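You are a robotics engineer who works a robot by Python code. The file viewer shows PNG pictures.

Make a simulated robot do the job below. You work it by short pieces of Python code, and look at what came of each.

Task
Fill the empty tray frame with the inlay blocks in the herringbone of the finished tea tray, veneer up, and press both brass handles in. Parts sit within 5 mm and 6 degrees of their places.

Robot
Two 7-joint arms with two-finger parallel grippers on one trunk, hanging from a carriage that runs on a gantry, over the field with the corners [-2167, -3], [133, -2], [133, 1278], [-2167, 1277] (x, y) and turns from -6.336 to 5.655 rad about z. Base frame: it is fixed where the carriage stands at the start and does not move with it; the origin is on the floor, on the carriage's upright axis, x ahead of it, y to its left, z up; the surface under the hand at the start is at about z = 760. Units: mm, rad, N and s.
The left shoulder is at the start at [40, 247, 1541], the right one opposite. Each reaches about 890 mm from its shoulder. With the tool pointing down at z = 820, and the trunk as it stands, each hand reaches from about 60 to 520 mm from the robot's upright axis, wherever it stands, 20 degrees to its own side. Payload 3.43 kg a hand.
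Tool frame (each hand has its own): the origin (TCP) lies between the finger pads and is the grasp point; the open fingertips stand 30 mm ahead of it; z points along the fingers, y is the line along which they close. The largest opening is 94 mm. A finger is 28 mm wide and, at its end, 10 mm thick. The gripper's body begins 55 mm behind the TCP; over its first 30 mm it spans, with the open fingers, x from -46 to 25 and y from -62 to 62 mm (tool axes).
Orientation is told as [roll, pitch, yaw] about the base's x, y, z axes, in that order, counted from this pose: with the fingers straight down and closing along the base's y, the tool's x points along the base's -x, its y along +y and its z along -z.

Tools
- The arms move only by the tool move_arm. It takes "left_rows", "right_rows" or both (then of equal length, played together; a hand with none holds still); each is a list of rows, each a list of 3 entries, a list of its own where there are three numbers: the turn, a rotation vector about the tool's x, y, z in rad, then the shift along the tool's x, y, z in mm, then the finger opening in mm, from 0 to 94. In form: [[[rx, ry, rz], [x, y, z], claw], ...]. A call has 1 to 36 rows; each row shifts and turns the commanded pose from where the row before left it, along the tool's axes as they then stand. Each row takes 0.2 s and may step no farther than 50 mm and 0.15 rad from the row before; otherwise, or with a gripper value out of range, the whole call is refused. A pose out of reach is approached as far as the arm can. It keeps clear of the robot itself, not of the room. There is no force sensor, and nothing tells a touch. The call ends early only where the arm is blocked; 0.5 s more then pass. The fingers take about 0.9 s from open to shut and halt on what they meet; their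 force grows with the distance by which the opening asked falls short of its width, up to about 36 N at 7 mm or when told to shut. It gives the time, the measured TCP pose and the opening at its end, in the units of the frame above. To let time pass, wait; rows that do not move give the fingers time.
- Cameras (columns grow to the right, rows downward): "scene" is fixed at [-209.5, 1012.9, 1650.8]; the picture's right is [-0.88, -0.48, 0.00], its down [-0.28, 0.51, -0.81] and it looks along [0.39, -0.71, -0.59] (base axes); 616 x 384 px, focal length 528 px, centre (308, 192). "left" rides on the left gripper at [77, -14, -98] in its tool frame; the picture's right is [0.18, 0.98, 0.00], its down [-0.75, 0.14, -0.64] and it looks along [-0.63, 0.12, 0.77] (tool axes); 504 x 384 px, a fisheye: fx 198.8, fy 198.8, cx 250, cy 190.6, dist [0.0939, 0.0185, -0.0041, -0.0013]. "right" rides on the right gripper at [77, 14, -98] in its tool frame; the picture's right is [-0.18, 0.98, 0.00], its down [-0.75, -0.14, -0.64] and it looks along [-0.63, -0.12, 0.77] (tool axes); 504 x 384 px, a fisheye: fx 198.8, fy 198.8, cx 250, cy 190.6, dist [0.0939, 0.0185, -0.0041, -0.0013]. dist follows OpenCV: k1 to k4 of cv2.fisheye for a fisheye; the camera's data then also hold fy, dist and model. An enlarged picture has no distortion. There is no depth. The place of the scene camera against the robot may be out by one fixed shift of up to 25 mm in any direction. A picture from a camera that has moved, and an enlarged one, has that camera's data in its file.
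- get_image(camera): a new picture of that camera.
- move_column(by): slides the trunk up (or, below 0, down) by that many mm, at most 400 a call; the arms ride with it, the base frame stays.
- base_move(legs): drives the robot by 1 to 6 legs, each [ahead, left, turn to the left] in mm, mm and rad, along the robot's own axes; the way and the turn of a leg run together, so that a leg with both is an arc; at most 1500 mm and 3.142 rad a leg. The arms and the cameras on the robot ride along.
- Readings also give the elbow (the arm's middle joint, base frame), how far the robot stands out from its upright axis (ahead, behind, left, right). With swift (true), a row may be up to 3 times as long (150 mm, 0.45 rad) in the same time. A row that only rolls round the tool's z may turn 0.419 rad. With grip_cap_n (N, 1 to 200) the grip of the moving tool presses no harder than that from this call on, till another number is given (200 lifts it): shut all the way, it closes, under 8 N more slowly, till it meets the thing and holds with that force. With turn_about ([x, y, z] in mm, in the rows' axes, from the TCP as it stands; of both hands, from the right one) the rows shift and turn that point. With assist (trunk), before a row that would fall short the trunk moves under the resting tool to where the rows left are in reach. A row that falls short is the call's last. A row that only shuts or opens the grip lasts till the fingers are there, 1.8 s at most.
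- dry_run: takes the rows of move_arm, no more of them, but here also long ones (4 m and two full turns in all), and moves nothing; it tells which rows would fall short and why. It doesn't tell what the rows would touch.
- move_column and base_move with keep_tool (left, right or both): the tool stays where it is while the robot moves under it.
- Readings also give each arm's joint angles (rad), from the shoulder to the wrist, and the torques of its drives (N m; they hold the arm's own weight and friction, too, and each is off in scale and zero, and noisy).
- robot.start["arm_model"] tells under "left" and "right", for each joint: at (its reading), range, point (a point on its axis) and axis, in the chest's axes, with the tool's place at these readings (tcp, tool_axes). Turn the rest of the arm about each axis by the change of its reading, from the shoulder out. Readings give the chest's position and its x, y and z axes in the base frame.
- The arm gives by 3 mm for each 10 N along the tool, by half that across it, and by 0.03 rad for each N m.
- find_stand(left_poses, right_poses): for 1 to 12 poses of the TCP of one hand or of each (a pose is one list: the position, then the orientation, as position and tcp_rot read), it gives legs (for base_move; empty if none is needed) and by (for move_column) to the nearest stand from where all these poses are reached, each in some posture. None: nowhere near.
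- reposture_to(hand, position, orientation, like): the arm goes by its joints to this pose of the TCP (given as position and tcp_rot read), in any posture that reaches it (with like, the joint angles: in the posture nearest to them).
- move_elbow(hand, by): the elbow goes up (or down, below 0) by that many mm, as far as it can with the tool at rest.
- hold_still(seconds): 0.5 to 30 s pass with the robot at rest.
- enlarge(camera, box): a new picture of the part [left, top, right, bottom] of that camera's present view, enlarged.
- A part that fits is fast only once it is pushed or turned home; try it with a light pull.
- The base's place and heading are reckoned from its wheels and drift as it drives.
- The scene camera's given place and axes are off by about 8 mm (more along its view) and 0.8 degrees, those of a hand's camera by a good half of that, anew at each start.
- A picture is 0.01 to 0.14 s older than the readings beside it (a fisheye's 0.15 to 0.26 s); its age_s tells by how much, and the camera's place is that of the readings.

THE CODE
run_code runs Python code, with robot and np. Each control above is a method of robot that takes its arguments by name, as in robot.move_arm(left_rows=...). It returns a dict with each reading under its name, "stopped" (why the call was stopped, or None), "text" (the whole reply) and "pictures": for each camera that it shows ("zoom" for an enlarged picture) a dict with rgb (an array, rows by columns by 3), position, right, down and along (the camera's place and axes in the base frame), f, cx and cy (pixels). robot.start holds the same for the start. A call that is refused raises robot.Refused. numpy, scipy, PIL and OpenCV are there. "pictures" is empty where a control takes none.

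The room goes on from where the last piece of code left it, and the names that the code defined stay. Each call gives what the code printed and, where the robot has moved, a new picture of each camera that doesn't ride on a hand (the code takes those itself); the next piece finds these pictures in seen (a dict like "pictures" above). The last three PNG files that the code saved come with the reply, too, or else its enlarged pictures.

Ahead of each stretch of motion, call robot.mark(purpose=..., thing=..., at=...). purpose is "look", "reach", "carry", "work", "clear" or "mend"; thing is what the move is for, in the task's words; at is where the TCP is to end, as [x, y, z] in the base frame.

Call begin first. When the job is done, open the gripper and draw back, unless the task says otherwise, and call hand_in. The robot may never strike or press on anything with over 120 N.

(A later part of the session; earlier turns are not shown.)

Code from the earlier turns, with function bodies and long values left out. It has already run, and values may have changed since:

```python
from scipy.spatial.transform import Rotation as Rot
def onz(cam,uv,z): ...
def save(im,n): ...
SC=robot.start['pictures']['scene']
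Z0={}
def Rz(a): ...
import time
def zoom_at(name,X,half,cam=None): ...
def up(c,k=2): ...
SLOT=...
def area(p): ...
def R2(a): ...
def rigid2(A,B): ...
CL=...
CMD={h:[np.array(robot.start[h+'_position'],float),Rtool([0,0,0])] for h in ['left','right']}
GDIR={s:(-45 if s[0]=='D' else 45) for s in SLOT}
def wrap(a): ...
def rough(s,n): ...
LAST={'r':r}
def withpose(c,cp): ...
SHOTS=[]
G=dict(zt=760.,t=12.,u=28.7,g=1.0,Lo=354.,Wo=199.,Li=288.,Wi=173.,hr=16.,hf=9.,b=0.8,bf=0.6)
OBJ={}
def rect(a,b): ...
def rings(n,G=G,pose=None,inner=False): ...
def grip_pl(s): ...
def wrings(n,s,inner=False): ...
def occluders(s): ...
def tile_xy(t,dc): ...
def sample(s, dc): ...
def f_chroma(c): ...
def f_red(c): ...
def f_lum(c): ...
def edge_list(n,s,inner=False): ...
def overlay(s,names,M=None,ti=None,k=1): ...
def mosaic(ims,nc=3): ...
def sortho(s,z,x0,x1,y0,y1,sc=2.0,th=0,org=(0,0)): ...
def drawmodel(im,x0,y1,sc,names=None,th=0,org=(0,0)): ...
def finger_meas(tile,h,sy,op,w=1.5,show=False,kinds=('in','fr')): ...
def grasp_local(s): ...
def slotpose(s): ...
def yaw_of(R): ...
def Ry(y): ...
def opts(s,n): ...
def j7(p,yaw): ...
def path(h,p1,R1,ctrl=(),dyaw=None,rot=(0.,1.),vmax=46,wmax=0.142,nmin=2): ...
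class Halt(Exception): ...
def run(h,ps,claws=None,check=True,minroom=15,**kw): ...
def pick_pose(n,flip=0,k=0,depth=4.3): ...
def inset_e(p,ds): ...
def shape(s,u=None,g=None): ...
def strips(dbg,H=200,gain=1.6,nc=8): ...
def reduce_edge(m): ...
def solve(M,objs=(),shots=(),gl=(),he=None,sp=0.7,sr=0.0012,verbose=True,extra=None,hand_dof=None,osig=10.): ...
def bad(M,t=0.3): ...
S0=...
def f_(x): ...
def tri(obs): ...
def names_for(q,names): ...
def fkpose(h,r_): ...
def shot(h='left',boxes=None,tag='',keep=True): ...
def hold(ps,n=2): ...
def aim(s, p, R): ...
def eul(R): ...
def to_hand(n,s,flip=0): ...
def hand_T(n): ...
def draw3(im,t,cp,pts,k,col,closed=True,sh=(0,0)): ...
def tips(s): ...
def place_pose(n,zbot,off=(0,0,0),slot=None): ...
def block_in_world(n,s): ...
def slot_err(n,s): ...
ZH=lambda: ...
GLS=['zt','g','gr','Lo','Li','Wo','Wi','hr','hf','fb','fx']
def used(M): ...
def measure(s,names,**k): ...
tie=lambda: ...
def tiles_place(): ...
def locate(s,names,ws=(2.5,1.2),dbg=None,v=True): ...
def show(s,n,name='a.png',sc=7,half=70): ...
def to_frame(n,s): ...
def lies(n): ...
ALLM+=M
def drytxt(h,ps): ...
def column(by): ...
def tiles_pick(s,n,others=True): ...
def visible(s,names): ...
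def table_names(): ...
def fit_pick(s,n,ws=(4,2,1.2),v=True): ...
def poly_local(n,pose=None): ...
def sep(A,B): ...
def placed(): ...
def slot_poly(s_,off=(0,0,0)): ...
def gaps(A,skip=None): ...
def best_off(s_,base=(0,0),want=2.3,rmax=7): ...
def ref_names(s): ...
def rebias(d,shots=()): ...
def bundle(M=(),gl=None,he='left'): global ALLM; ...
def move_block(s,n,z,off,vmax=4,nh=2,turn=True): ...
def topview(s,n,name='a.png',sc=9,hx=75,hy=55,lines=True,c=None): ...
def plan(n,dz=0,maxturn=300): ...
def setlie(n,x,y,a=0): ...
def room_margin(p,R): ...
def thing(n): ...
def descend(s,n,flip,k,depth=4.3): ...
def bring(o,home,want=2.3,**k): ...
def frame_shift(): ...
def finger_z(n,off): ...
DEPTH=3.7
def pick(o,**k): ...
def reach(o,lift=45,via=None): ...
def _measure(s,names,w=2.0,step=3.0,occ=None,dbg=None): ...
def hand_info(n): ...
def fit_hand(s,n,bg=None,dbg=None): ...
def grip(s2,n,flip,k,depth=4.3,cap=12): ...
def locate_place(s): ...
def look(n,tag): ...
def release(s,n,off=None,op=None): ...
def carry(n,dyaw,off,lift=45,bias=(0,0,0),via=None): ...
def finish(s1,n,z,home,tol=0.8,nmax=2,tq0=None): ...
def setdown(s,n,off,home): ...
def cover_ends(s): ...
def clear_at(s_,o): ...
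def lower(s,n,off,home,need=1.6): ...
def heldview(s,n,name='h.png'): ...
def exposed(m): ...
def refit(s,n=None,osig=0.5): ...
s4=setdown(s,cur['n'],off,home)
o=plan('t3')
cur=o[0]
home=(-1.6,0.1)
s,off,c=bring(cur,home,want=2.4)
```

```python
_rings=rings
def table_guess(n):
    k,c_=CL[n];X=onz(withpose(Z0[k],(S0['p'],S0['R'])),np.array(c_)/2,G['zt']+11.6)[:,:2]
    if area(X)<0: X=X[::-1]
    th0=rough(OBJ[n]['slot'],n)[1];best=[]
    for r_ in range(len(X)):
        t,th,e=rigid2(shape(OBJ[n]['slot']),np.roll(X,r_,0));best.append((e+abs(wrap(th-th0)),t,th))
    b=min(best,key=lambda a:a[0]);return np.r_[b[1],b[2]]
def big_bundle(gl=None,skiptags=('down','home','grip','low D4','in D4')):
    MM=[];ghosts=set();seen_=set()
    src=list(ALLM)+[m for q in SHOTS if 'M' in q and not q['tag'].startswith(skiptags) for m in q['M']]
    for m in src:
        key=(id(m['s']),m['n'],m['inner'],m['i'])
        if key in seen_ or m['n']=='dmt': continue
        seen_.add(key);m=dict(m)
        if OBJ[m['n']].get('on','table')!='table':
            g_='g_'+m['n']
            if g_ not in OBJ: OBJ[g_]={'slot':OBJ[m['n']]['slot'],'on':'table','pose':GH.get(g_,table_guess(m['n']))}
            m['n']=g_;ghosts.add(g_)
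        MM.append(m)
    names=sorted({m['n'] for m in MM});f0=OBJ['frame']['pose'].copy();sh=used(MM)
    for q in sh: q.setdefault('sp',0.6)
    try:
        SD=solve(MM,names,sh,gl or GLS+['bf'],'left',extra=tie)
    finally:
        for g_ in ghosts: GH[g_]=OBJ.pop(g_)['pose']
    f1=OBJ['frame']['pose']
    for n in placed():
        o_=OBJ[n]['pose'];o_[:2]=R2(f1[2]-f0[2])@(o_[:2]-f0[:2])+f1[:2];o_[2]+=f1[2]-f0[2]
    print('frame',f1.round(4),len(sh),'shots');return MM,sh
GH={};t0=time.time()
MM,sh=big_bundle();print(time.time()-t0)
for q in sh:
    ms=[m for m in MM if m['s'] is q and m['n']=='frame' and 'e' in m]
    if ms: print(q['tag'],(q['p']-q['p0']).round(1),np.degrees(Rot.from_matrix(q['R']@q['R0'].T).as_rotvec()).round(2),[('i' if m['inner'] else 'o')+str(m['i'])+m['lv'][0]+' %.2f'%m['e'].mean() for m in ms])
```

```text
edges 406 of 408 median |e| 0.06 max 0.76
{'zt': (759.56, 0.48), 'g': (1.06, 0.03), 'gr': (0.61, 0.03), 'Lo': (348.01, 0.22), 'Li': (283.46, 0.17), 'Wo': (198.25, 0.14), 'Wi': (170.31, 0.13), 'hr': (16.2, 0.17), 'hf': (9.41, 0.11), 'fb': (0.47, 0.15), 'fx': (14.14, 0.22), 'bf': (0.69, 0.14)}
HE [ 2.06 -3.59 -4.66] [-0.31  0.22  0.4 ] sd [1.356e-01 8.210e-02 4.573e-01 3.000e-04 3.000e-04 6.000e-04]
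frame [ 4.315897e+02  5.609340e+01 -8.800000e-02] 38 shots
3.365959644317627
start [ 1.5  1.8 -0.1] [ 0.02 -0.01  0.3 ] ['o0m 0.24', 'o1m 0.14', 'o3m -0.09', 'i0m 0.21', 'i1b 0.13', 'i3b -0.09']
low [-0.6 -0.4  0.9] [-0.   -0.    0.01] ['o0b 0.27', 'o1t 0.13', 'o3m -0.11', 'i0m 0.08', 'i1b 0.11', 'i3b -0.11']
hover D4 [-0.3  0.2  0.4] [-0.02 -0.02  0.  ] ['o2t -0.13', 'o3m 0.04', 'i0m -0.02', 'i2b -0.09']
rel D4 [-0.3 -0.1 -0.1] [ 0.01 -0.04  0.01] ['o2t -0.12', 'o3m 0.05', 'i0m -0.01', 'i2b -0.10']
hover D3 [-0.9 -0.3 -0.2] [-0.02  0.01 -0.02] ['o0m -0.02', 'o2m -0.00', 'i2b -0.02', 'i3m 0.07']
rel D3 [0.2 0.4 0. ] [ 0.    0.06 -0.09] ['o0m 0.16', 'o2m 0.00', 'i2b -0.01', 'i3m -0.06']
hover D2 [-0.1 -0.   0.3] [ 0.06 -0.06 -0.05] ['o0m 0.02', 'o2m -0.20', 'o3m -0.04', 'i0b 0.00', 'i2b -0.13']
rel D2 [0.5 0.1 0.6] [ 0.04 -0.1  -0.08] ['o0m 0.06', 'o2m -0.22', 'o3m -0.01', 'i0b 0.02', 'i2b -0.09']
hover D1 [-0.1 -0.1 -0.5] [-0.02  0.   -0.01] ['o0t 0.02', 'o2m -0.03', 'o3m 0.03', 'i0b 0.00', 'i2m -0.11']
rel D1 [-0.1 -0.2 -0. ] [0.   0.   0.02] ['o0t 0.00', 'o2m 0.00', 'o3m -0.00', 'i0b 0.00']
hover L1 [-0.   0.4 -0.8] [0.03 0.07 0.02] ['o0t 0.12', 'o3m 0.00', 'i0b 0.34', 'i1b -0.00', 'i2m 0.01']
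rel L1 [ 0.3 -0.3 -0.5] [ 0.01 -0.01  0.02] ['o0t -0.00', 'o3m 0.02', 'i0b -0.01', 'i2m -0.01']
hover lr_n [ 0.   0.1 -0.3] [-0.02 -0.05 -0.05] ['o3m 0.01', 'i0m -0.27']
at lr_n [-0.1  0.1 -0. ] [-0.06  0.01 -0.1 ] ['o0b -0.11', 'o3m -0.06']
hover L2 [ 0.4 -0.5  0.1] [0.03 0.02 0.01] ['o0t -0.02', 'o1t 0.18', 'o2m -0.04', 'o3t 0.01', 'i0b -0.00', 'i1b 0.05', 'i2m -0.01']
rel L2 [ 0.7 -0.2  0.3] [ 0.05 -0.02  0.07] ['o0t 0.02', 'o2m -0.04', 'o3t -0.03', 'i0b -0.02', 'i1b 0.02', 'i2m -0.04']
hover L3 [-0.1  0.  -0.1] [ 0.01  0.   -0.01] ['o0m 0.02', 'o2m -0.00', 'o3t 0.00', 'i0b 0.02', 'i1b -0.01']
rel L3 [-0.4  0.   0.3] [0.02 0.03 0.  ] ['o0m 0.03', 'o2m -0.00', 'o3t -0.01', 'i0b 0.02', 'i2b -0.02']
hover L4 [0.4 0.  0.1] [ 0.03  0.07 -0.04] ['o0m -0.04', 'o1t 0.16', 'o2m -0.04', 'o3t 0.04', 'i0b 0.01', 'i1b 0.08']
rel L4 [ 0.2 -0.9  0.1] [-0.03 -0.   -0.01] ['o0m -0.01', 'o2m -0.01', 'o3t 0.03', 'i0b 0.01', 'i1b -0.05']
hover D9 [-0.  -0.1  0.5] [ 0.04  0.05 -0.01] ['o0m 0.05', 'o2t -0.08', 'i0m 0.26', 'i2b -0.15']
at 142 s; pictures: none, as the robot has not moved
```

```python
print(s4['tag'],s['tag']);keep=OBJ['st_a']['pose'].copy()
OBJ['t3_h']=OBJ.pop('t3')
for w in (2.5,1.2): M=measure(s4,['st_a'],w=w);solve(M,['st_a'],verbose=False)
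print('rel view',lies('st_a'),[(m['i'],m['lv'],round(m['slope'],2),m['e'].round(2).tolist()) for m in M if 'e' in m])
OBJ['t3']=OBJ.pop('t3_h')
dbg=[]
for w in (2.5,1.2): M=measure(s,['st_a'],w=w,dbg=dbg if w<2 else None);solve(M,['st_a'],verbose=False)
print('this view',lies('st_a'),[(m['i'],m['lv'],round(m['slope'],2),m['e'].round(2).tolist()) for m in M if 'e' in m])
topview(s,'st_a',sc=8,hx=85,hy=65)
save(up(zoom_at('scene',np.r_[slotpose('L3')[:2],775],40,SC)),'b.png')
```

```text
rel L4 hover D9
rel view [-1.92 -0.56  0.1 ] [(0, 'mid', np.float64(-0.68), [0.01, 0.31]), (1, 'mid', np.float64(-0.27), [-0.08, 0.01]), (2, 'bot', np.float64(0.4), [0.02, 0.15])]
this view [-1.    1.27  0.27] [(0, 'bot', np.float64(0.02), [-0.12, 0.04]), (1, 'mid', np.float64(-0.22), [0.15, -0.09]), (2, 'mid', np.float64(-0.51), [-0.01, -0.0])]
at 142 s; pictures: a.png, b.png
```

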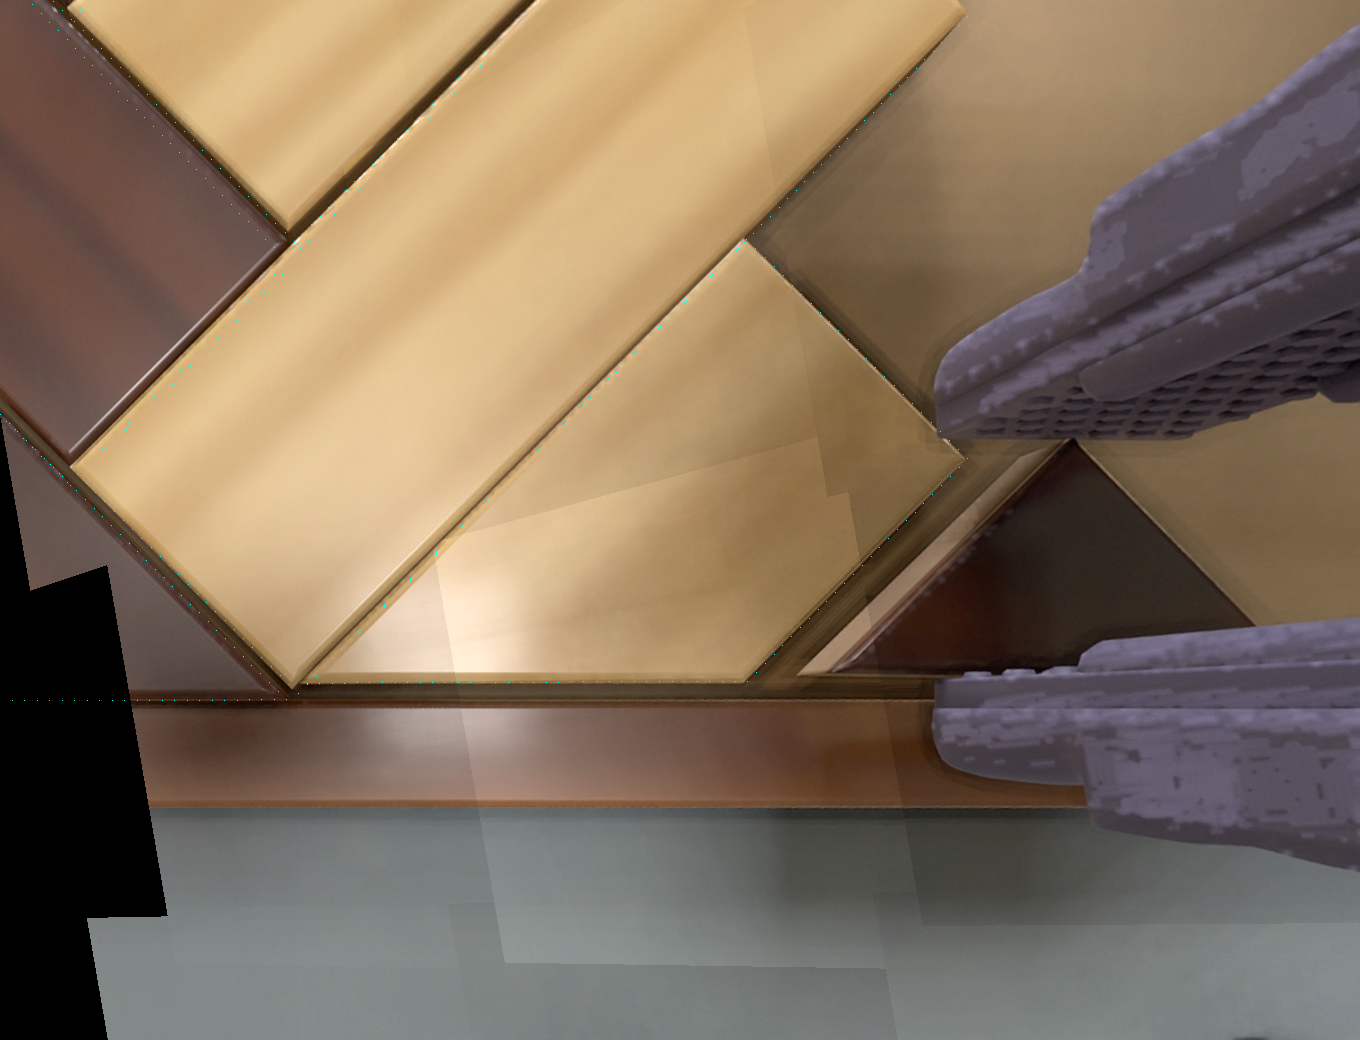

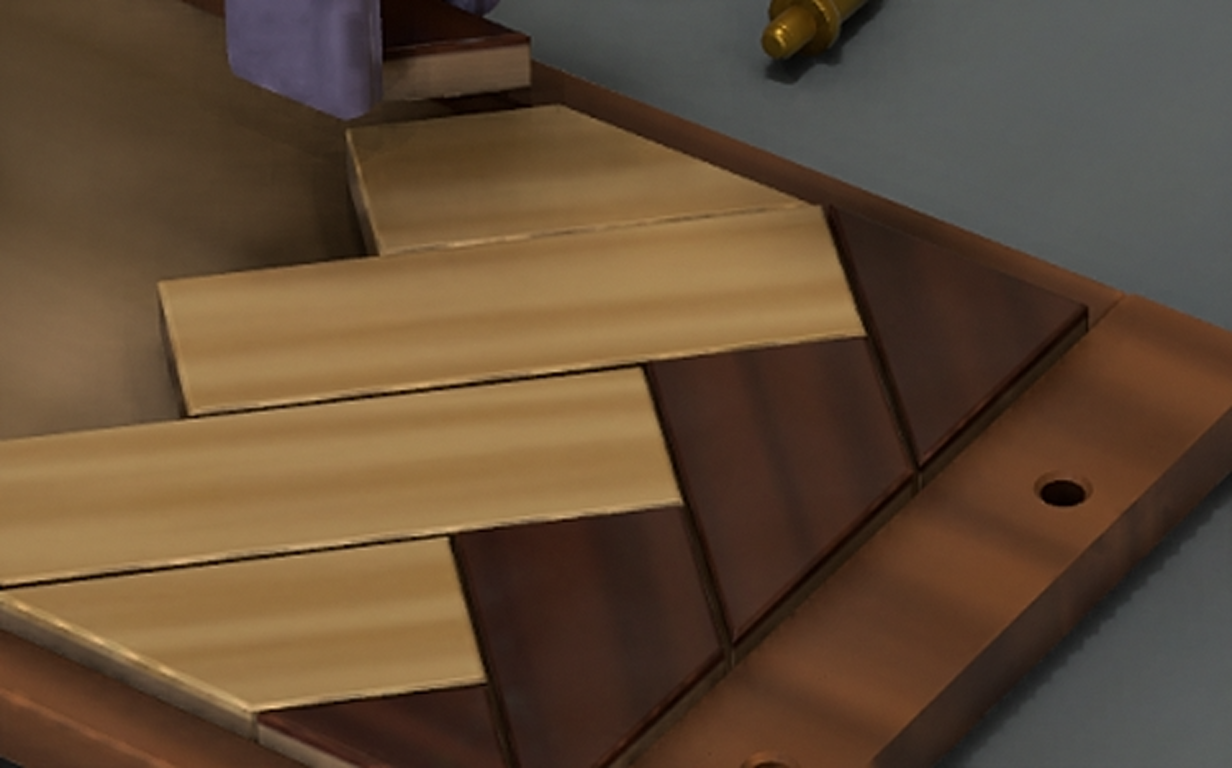

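```python
setlie('lr_f',-0.9,0.2,0.3);setlie('ds2',-0.6,-1.2,-0.1);setlie('dmt',-0.7,-0.2,0.1);setlie('lr_n',-1.0,-0.3,-0.15)
def release(s,n,off=None,op=None):
    wd=grasp_local(OBJ[n]['slot'])[1];ps=[];d=np.zeros(2)
    if off is not None:
        e,_=slot_err(n,s);d=R2(OBJ['frame']['pose'][2])@(np.array(off[:2])-e[:2])
        if np.linalg.norm(d)>0.55: ps=[(CMD['left'][0]+[d[0],d[1],0],CMD['left'][1])]*2
        else: d=np.zeros(2)
    if ps: run('left',ps,check=False)
    robot.mark(purpose='clear',thing=thing(n),at=(CMD['left'][0]+[0,0,25]).tolist())
    p0,Ra=CMD['left'];op=op or round(wd+13)
    r=run('left',[(p0,Ra),(p0+[0,0,2],Ra),(p0+[0,0,8],Ra),(p0+[0,0,12],Ra)],op,check=False)
    to_frame(n,s);OBJ[n]['pose'][:2]+=d;pred=lies(n);s4=shot(boxes=tiles_place(),tag='rel '+OBJ[n]['slot']);locate_place(s4)
    print('released; predicted',pred,'hand moved',(s4['p']-s['p']).round(2),'of',d.round(2),'vs readings',(s4['p']-s4['p0']).round(1),'tq',r['left_joint torques'][4:]);return s4
print(slot_err('t3',s));home=(-1.5,0.1)
s4=setdown(s,'t3',off,home);o=plan('dlt_f')
```

```text
(array([ 2.53,  1.8 , 14.87]), array([-0.22,  0.17, -0.19]))
lower to [-0.09  0.7   0.  ] height 5.1
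down err [0.22 1.44 5.1 ] rot [ 0.1  -0.18 -0.11] gaps {'S': 2.3, 'L4': 1.72} 
    edges 4 sd [0.19 0.08 0.16] vs readings [ 0.4  0.4 -0.6] vs cmd [ 0.2  1.1 -1. ] tq [0.18 0.14 0.01] [('down D9', 'frame', False, 2, 'top', [-0.54, -0.67])]
home err [-0.9   0.06  5.37] rot [ 0.15 -0.19 -0.07] gaps {'S': 0.94, 'L4': 1.91} 
    edges 4 sd [0.19 0.08 0.16] vs readings [ 1.  -0.1 -0.7] vs cmd [ 0.7  0.3 -0.1] tq [ 0.16  0.06 -0.06] [('home D9', 'frame', False, 2, 'top', [-0.33, -0.51])]
released; predicted [-1.5   0.1  -0.07] hand moved [-1.99 -0.83 11.21] of [-0.59  0.09] vs readings [ 0.6 -0.9 -1.4] tq [0.18, -0.03, 0.03]
lie {'L4': ([-1.37, 1.3, 0.25], 2), 'D9': ([-1.67, -0.07, -0.27], 1)}
 flip 0 k 180 pick yaw 6 turn 11 then 124: row 1: the arm would meet the robot's body; short by 6.0 mm and 0.0 rad; another posture o
 flip 0 k 180 pick yaw 6 turn 11 then -236: row 1: the arm would meet the robot's body; short by 6.0 mm and 0.0 rad; another posture o
 flip 0 k 0 pick yaw -174 turn -169 then 124: row 1: the arm would meet the robot's body; short by 6.0 mm and 0.0 rad; another posture o
 flip 0 k 0 pick yaw -174 turn 191 then 124: row 1: the arm would meet the robot's body; short by 6.0 mm and 0.0 rad; another posture o
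 flip 0 k 0 pick yaw -174 turn -169 then -236: row 1: the arm would meet the robot's body; short by 6.0 mm and 0.0 rad; another posture o
 flip 0 k 0 pick yaw -174 turn 191 then -236: row 1: the arm would meet the robot's body; short by 6.0 mm and 0.0 rad; another posture o
at 147 s; pictures: scene, a.png
```

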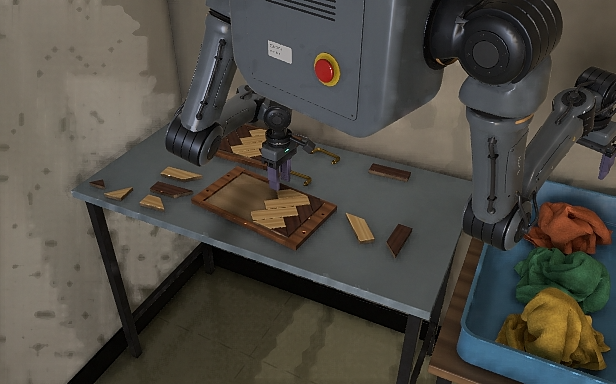

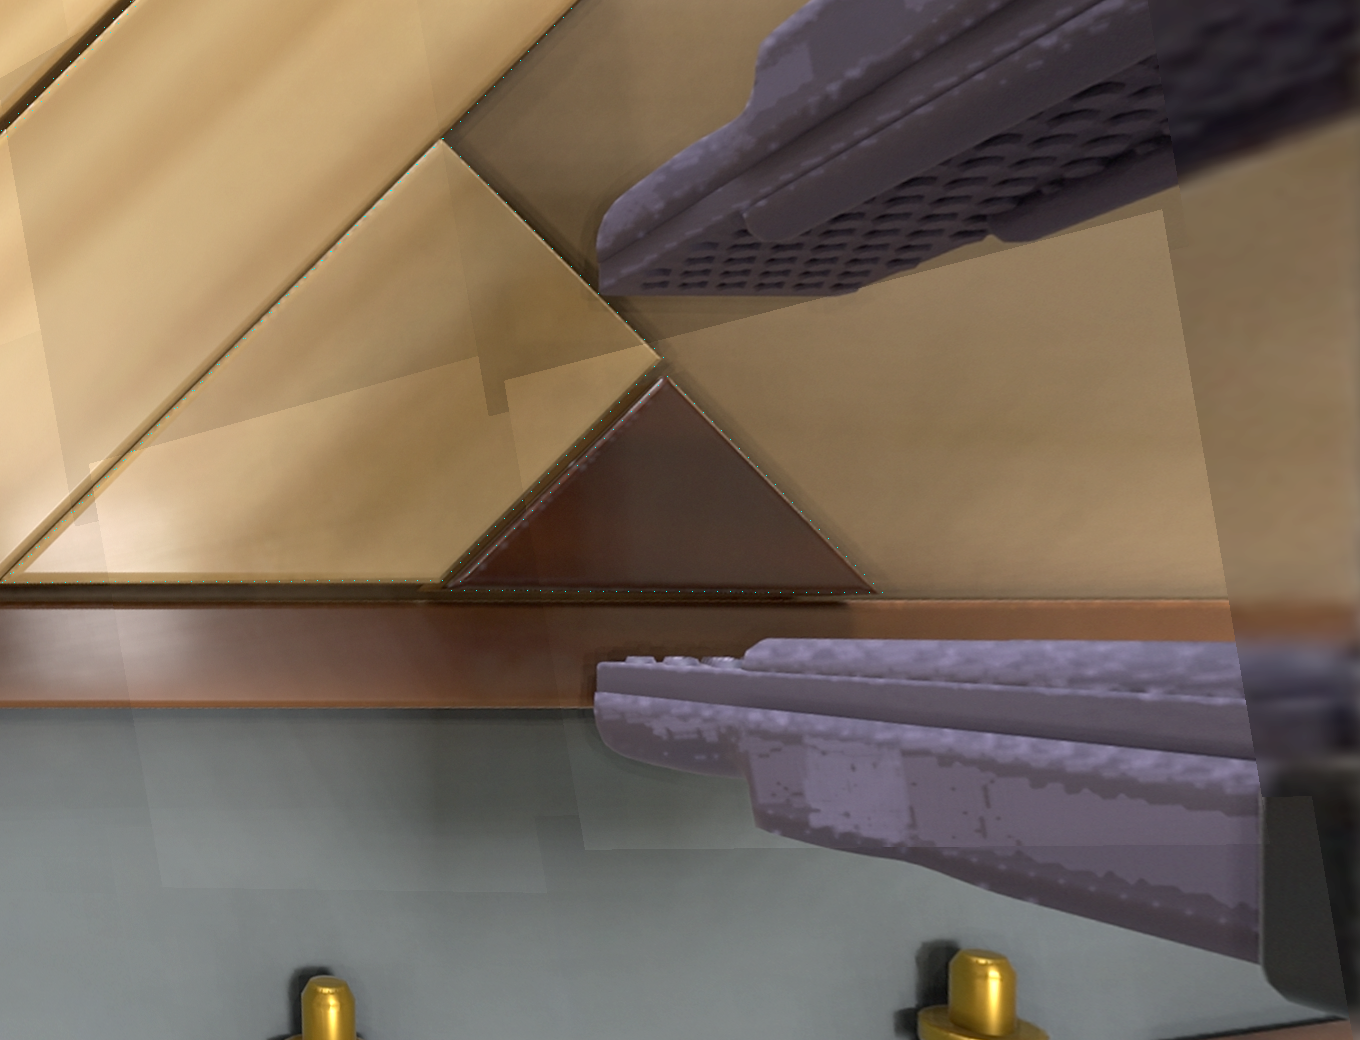

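```python
def plan(n,dz=0,maxturn=300,lift=15,nres=2):
    s_=OBJ[n]['slot'];gl,_=grasp_local(s_);sp=slotpose(s_);p0,Ra=CMD['left'];y0=yaw_of(Ra);out=[]
    for flip in ([0,np.pi] if abs(area(SLOT[s_])-6)<1e-6 else [0]):
      for k in (0,np.pi):
        p,R,wd=pick_pose(n,flip,k);p=p+[0,0,dz];R1=Ry(sp[2]+np.radians(GDIR[s_])+k);p1=np.r_[sp[:2]+R2(sp[2])@gl,812.]
        if room_margin(p,R)<15: continue
        a=wrap(yaw_of(R)-y0);b=wrap(yaw_of(R1)-yaw_of(R))
        for da in (a,a-2*np.pi*np.sign(a)):
          for db in (b,b-2*np.pi*np.sign(b)):
            if max(abs(da),abs(db))<np.radians(maxturn): out.append((abs(da)+abs(db),flip,k,da,db,p,R,p1,R1))
    out.sort(key=lambda a:a[0]);res=[]
    for tot,flip,k,da,db,p,R,p1,R1 in out:
        A=p0+[0,0,lift];B=p+[0,0,40];C_=p1+[0,0,30]
        ps=[(A,Ra)]+[(A+(B-A)*t,Rz(da*t)@Ra) for t in np.arange(1,13)/12]+[(p,R),(p+[0,0,35],R)]+[(B+(C_-B)*t,Rz(db*t)@R) for t in np.arange(1,13)/12]+[(p1-[0,0,6],R1),(p1-[0,0,6],Rz(0.05)@R1),(p1-[0,0,6],Rz(-0.05)@R1)]
        t=drytxt('left',ps);ok='every row' in t
        print(' flip %d k %d pick yaw %d turn %d then %d:'%tuple(np.degrees([flip,k,yaw_of(R),da,db]).round()),'ok' if ok else t[t.find('(')+1:][:90])
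        if ok:
            res.append(dict(n=n,flip=flip,k=k,da=np.degrees(da),db=np.degrees(db)))
            if len(res)>=nres: break
    return res
print(LAST['r']['left_joint angles'],LAST['r']['left_elbow'])
o=plan('dlt_f')
OBJ['dlt_n']['slot'],th0='D8',OBJ['dlt_n']['pose'][2];OBJ['dlt_n']['pose'][2]=th0+np.pi;print('near one to D8');plan('dlt_n')
OBJ['dlt_n']['slot']='D5';OBJ['dlt_n']['pose'][2]=th0
```

```text
[-0.487, 0.099, 0.48, 1.878, -1.257, -1.258, 2.585] [432.3, 294.3, 1096.6]
 flip 0 k 180 pick yaw 6 turn 11 then 124: row 20: the arm would meet the robot's body; short by 18.0 mm and 0.14 rad; another postur
 flip 0 k 180 pick yaw 6 turn 11 then -236: ok
 flip 0 k 0 pick yaw -174 turn -169 then 124: ok
near one to D8
 flip 0 k 180 pick yaw -91 turn -86 then -139: ok
 flip 0 k 0 pick yaw 89 turn 94 then -139: row 14: the arm would meet the robot's body; short by 5.0 mm and 0.0 rad; another posture 
 flip 0 k 180 pick yaw -91 turn -86 then 221: row 25: the arm would meet the robot's body; short by 21.0 mm and 0.209 rad; another postu
 flip 0 k 0 pick yaw 89 turn 94 then 221: row 14: the arm would meet the robot's body; short by 5.0 mm and 0.0 rad; another posture 
 flip 0 k 0 pick yaw 89 turn -266 then -139: row 27: joint 3, 7 at its end (1 is at the shoulder); short by 24.0 mm and 0.157 rad; anot
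 flip 0 k 180 pick yaw -91 turn 274 then -139: row 8: joint 5, 7 at its end (1 is at the shoulder); short by 30.0 mm and 0.384 rad; anoth
 flip 0 k 0 pick yaw 89 turn -266 then 221: ok
at 147 s; pictures: scene
```

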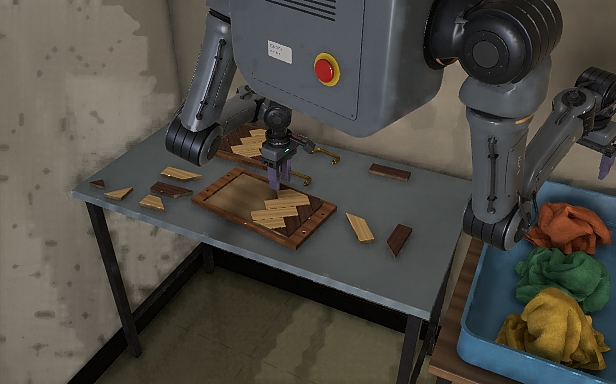

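```python
def pick(o,lift=25,**k):
    s=reach(o,lift=lift,**k);s2=descend(s,o['n'],o['flip'],o['k'],depth=DEPTH);return grip(s2,o['n'],o['flip'],o['k'],depth=DEPTH)
cur=o[0];sg=pick(cur,lift=18);home=(-1.2,0.15)
s,off,c=bring(cur,home,want=2.4);heldview(s,cur['n'])
```

```text
reached 12 rows [-0.895, 0.401, 0.845, 1.497, -1.105, -0.583, 2.342] 1404.4
edges 10 of 10 median |e| 0.051 max 0.31
found [-0.47 -0.17 -0.  ] edges [(0, [-0.03, 0.09]), (1, [0.01, -0.03]), (2, [0.02, 0.01]), (3, [-0.03, -0.02])] vs cmd [-0.8 -0.9  0.1]
at dlt_f tool err [ 0.18 -0.15 -0.63] depth 3.07 +- 0.08 prior dz 0.13
edges 10 of 10 median |e| 0.035 max 0.41
grip dlt_f width 38.5 of 38.94 depth 3.64 edges [(0, [0.01, 0.01]), (1, [-0.01, 0.0]), (2, [0.01, 0.01]), (3, [-0.04, 0.02])]
 in hand: grasp point at [-0.33  0.13 26.36] yaw -0.13
 in hand [-0.32  0.17 26.36] -0.01 [(0, [-0.08, -0.0]), (1, [-0.02, 0.03]), (2, [-0.11, 0.01]), (3, [-0.04, 0.09])]
offset [2.26 1.59 0.  ] clearance 2.44 gaps at home {'S': 1.06, 'L3': 0.98, 'L4': 0.27, 'D9': 1.48}
carried 35 rows; width 38.5 [-0.635, 0.922, -0.11, 1.929, -0.902, -0.754, -0.717]
hover err [ 2.31  2.16 15.93] rot [ 0.03  0.22 -0.09] gaps {'S': 2.97, 'L3': 2.03, 'L4': 4.19, 'D9': 5.4} 
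    edges 6 sd [0.11 0.09 0.21] vs readings [ 0.  -0.   0.5] vs cmd [0.2 0.5 0.9] tq [0.16 0.15 0.04] [('hover D8', 'frame', True, 0, 'mid', [0.18, 0.72])]
at 160 s; pictures: scene, g.png, h.png
```

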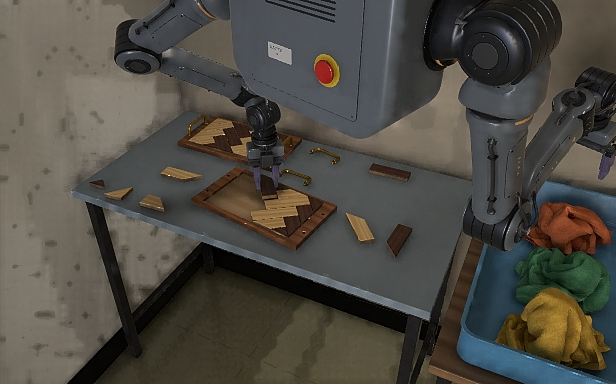

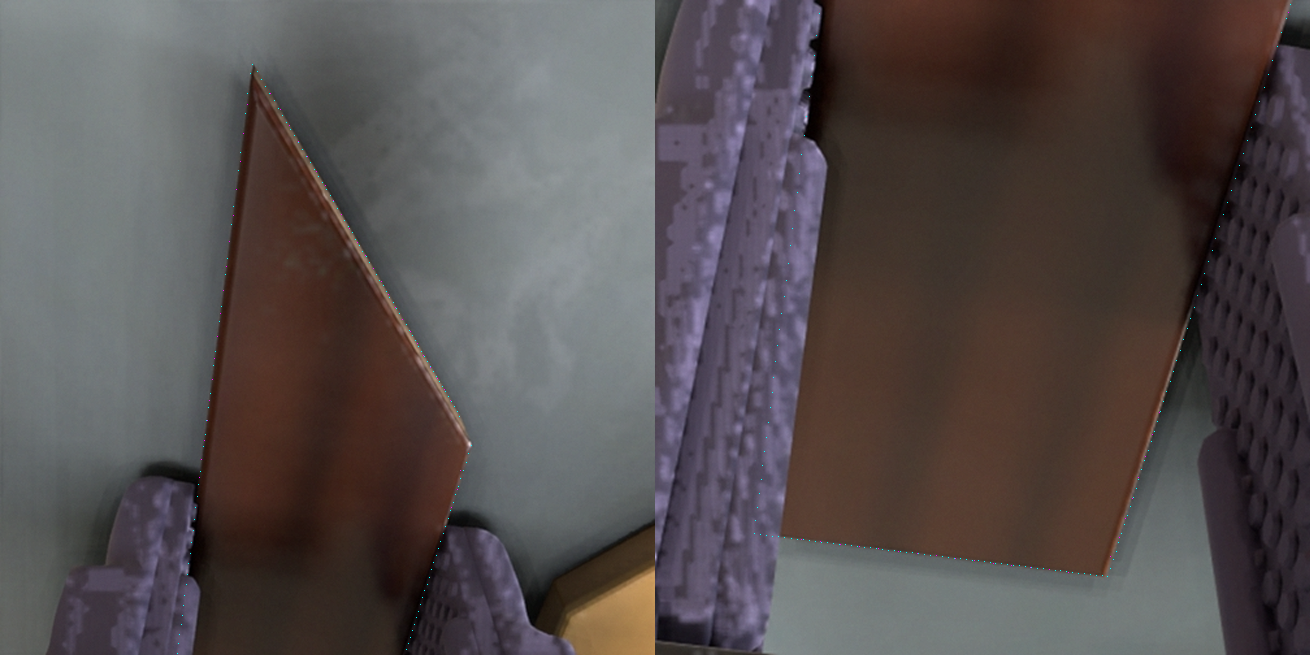

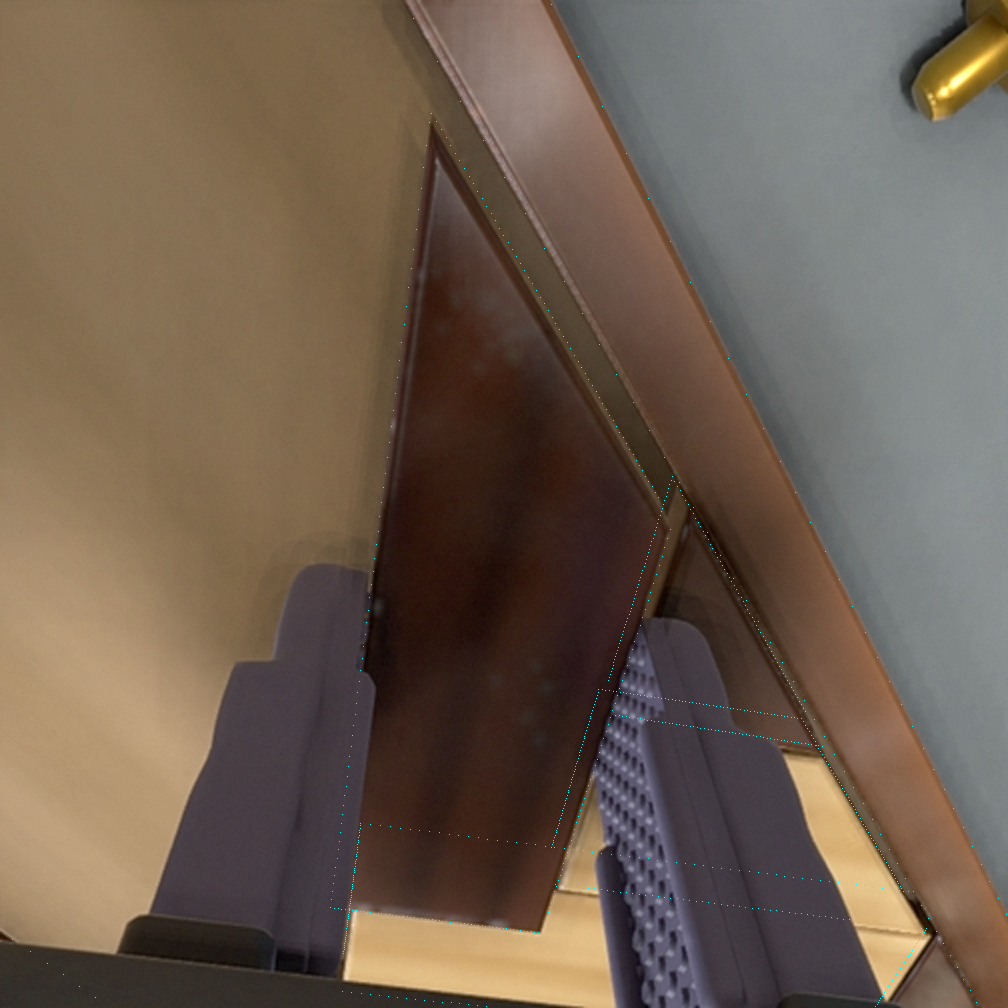

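```python
_shot=shot
def shot(h='left',boxes=None,tag='',keep=True):
    s=_shot(h,boxes,tag,keep)
    if tag.startswith('rel'): s['sp']=1.2;s['sr']=0.002
    return s
s4=setdown(s,cur['n'],off,home);o=plan('dr')
```

```text
lower to [0.91 1.36 0.  ] height 5.54
down err [0.25 1.61 5.56] rot [ 0.06  0.31 -0.04] gaps {'S': 2.48, 'L3': 0.98, 'L4': 2.34, 'D9': 3.55} 
    edges 6 sd [0.11 0.08 0.2 ] vs readings [-0.3 -0.   0.5] vs cmd [-0.4  0.8  0.8] tq [0.15 0.05 0.06] []
home err [-1.16  0.51  5.54] rot [ 0.05  0.26 -0.01] gaps {'S': 1.41, 'L3': 0.76, 'L4': 0.55, 'D9': 1.76} 
    edges 6 sd [0.11 0.1  0.22] vs readings [-0.6 -0.2  0.2] vs cmd [-0.1  0.7  0.3] tq [ 0.12  0.08 -0.02] []
released; predicted [-1.16  0.51 -0.01] hand moved [ 0.43 -0.81 10.39] of [0. 0.] vs readings [ 0.6 -0.8 -0.4] tq [-0.03, -0.01, 0.02]
lie {'L3': ([-1.24, -0.14, 0.27], 1), 'L4': ([-1.37, 1.3, 0.25], 0), 'D8': ([-1.67, 0.61, -0.39], 3), 'D9': ([-1.67, -0.07, -0.27], 0)}
 flip 0 k 180 pick yaw -176 turn 54 then -54: ok
 flip 180 k 0 pick yaw -176 turn 54 then 126: ok
at 164 s; pictures: scene, a.png
```

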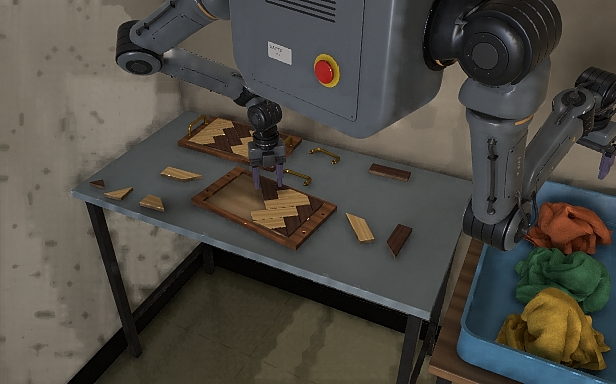

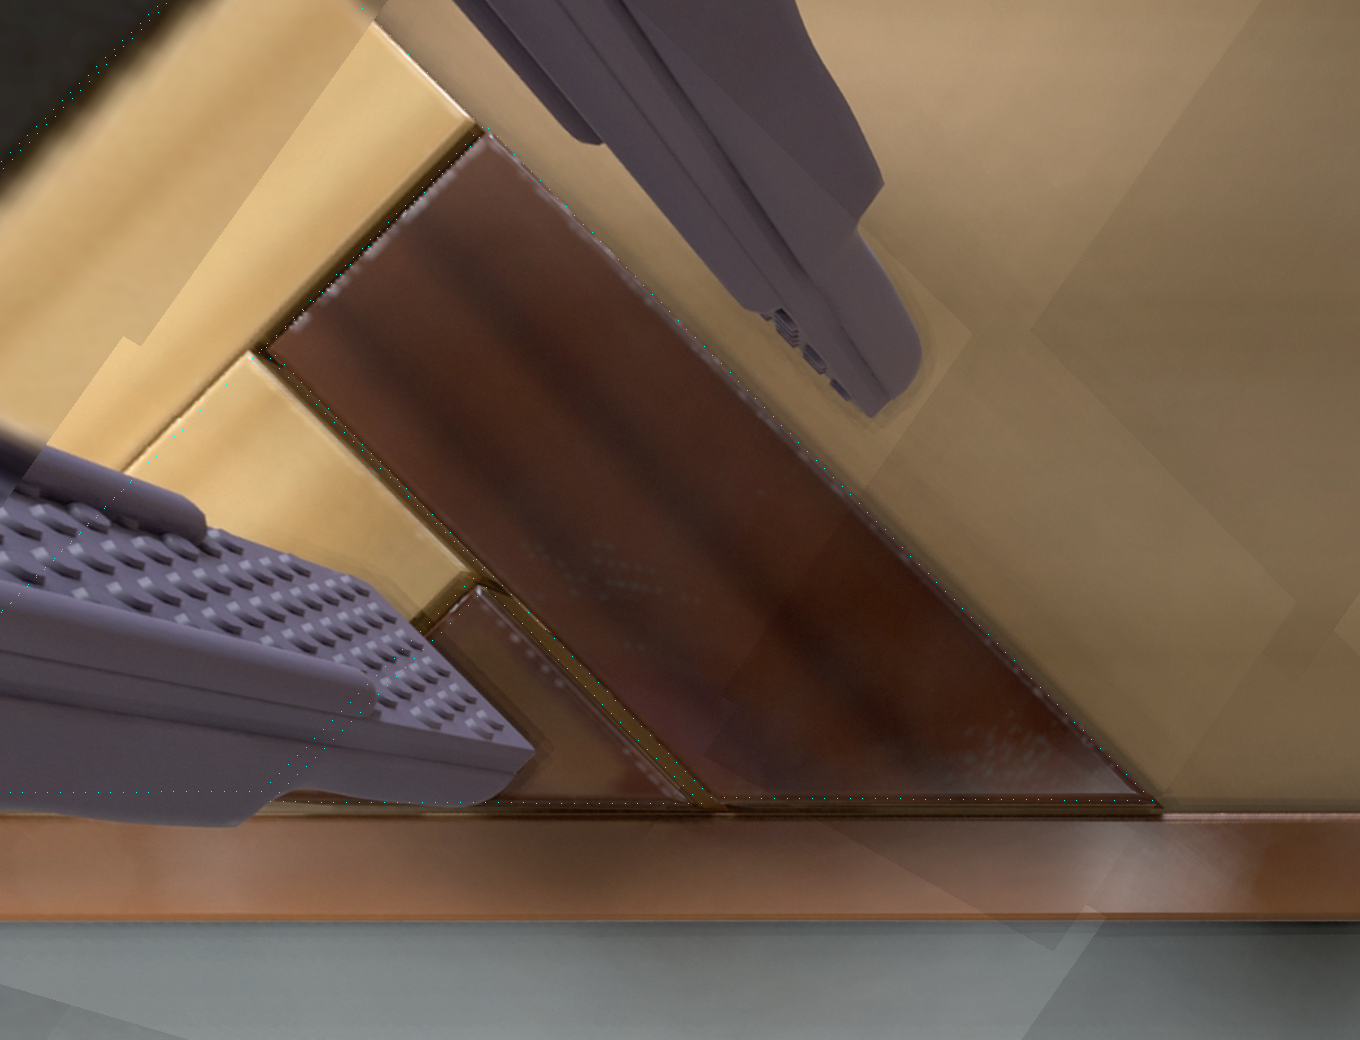

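```python
setlie('lr_f',-1.1,0.1,0.3)
cur=o[0];print(room_margin(*pick_pose('dr',cur['flip'],cur['k'])[:2]));sg=pick(cur,lift=30);home=(-1.35,0.25)
s,off,c=bring(cur,home,want=2.6);heldview(s,cur['n'])
```

```text
23.09571128201577
reached 13 rows [0.717, 0.374, -0.976, 0.953, -1.178, -0.71, 0.522] 1406.1
edges 4 of 4 median |e| 0.039 max 0.12
found [1.08 0.54 0.  ] edges [(0, [-0.0, -0.04]), (1, [0.04, 0.04]), (2, [-0.02, -0.05]), (3, [0.1, 0.12])] vs cmd [0.3 1.2 1.4]
at dr tool err [ 1.25 -0.31  1.72] depth 5.42 +- 0.31 prior dz 0.83
edges 3 of 3 median |e| 0.019 max 0.04
grip dr width 38.4 of 38.94 depth 3.89 edges [(1, [-0.0, 0.02]), (2, [0.02, -0.02]), (3, [0.04, 0.02])]
 in hand: grasp point at [ 0.4   0.06 26.11] yaw 0.06
 in hand [ 0.4   0.08 26.11] 0.12 [(1, [-0.06, 0.05]), (2, [0.0, -0.0]), (3, [0.01, 0.02])]
offset [ 1.87 -0.17  0.  ] clearance 2.67 gaps at home {'L2': 0.26, 'L3': 0.88, 'D8': 0.69}
carried 15 rows; width 38.4 [-0.037, 1.353, -1.185, 2.004, -0.424, -0.623, -0.445]
hover err [ 2.44 -1.86 15.22] rot [ 0.02 -0.14 -0.05] gaps {'L2': 4.45, 'L3': 2.09, 'D8': 1.89} 
    edges 4 sd [0.12 0.11 0.1 ] vs readings [-0.6 -0.   0.4] vs cmd [ 0.4 -1.7  0.2] tq [-0.02  0.03  0.07] []
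at 173 s; pictures: scene, g.png, h.png
```

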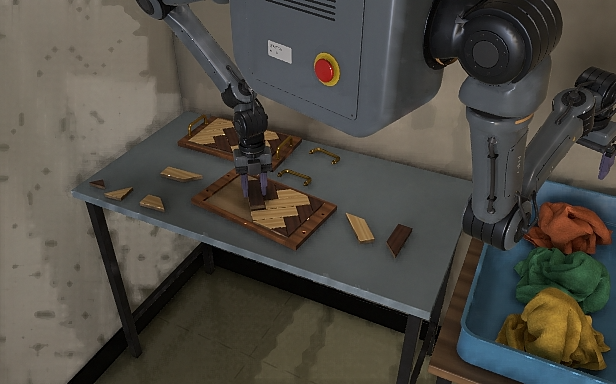

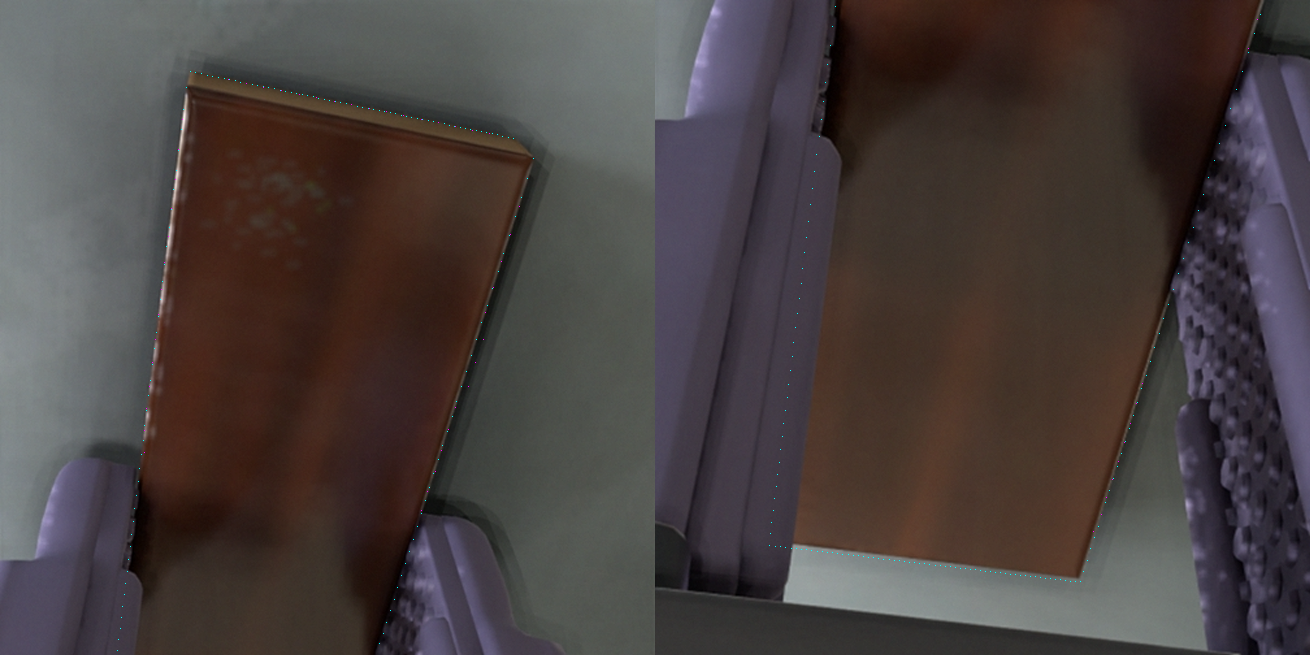

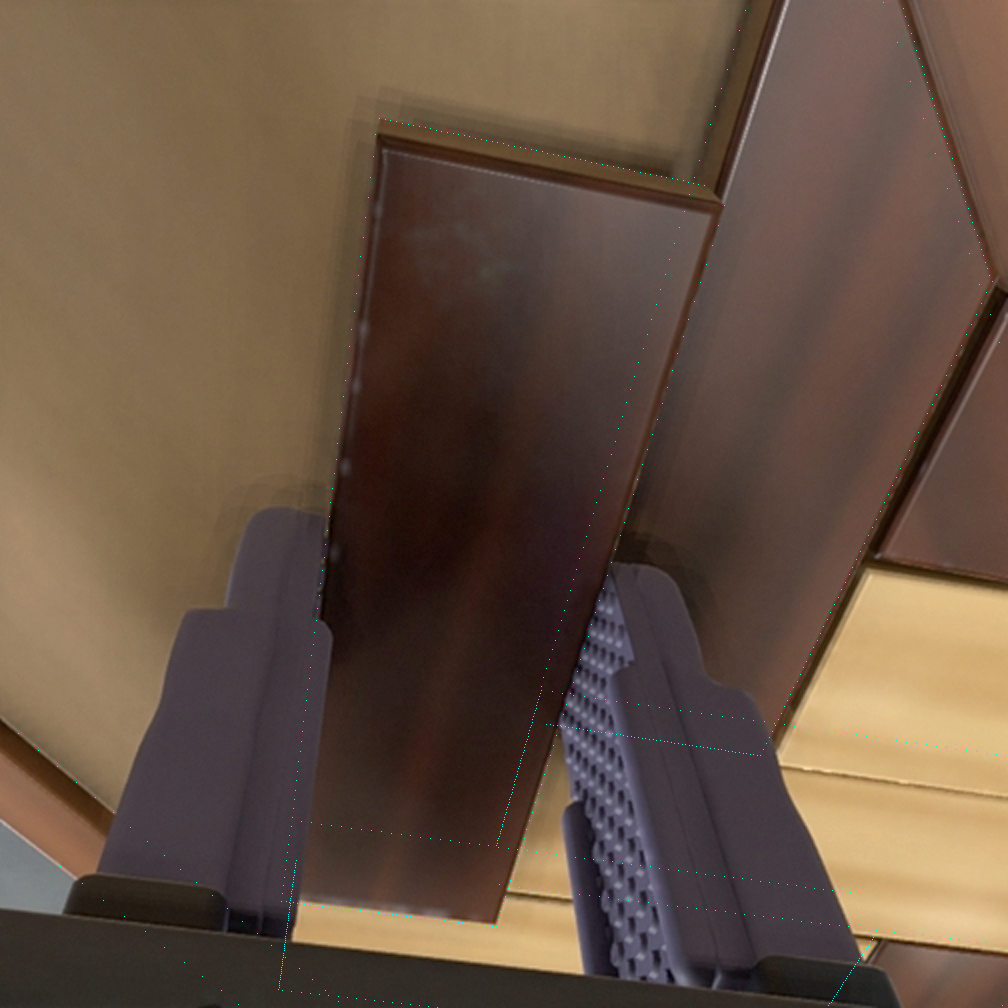

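```python
home=(-1.15,0.15)
s4=setdown(s,cur['n'],off,home);o=plan('dlt_n')
```

```text
lower to [ 1.54 -1.36  0.  ] height 5.79
down err [ 0.65 -0.07  6.13] rot [-0.01 -0.14 -0.02] gaps {'L2': 1.91, 'L3': 2.08, 'D8': 1.88} 
    edges 5 sd [0.09 0.11 0.1 ] vs readings [-0.6  0.2  0.3] vs cmd [-0.4 -0.4  0.4] tq [ 0.12 -0.04 -0.06] []
home err [ 0.64 -0.09  5.97] rot [-0.13 -0.11  0.02] gaps {'L2': 1.9, 'L3': 2.04, 'D8': 1.85} 
    edges 5 sd [0.09 0.11 0.1 ] vs readings [-0.4  0.3  0.6] vs cmd [ 1.6 -0.5  0.3] tq [-0.06  0.4  -0.05] []
home err [-1.26  0.61  5.92] rot [-0.04 -0.15  0.05] gaps {'L2': 0.05, 'L3': 1.19, 'D8': 0.99} 
    edges 6 sd [0.08 0.11 0.1 ] vs readings [-0.1  0.9  0.2] vs cmd [ 1.5 -0.1  0.4] tq [0.09 0.4  0.  ] []
released; predicted [-1.26  0.61  0.05] hand moved [-0.62  0.14 11.34] of [0. 0.] vs readings [-0.7 -0.2 -0.6] tq [0.01, 0.15, 0.08]
lie {'L2': ([-1.18, -0.48, -0.17], 1), 'L3': ([-1.54, 0.17, 0.4], 2), 'D8': ([-1.67, 0.01, -0.47], 1), 'D7': ([-2.49, 1.28, 0.11], 2)}
 flip 0 k 180 pick yaw 89 turn -41 then 41: ok
 flip 0 k 0 pick yaw -91 turn 139 then 41: ok
at 178 s; pictures: scene, a.png
```

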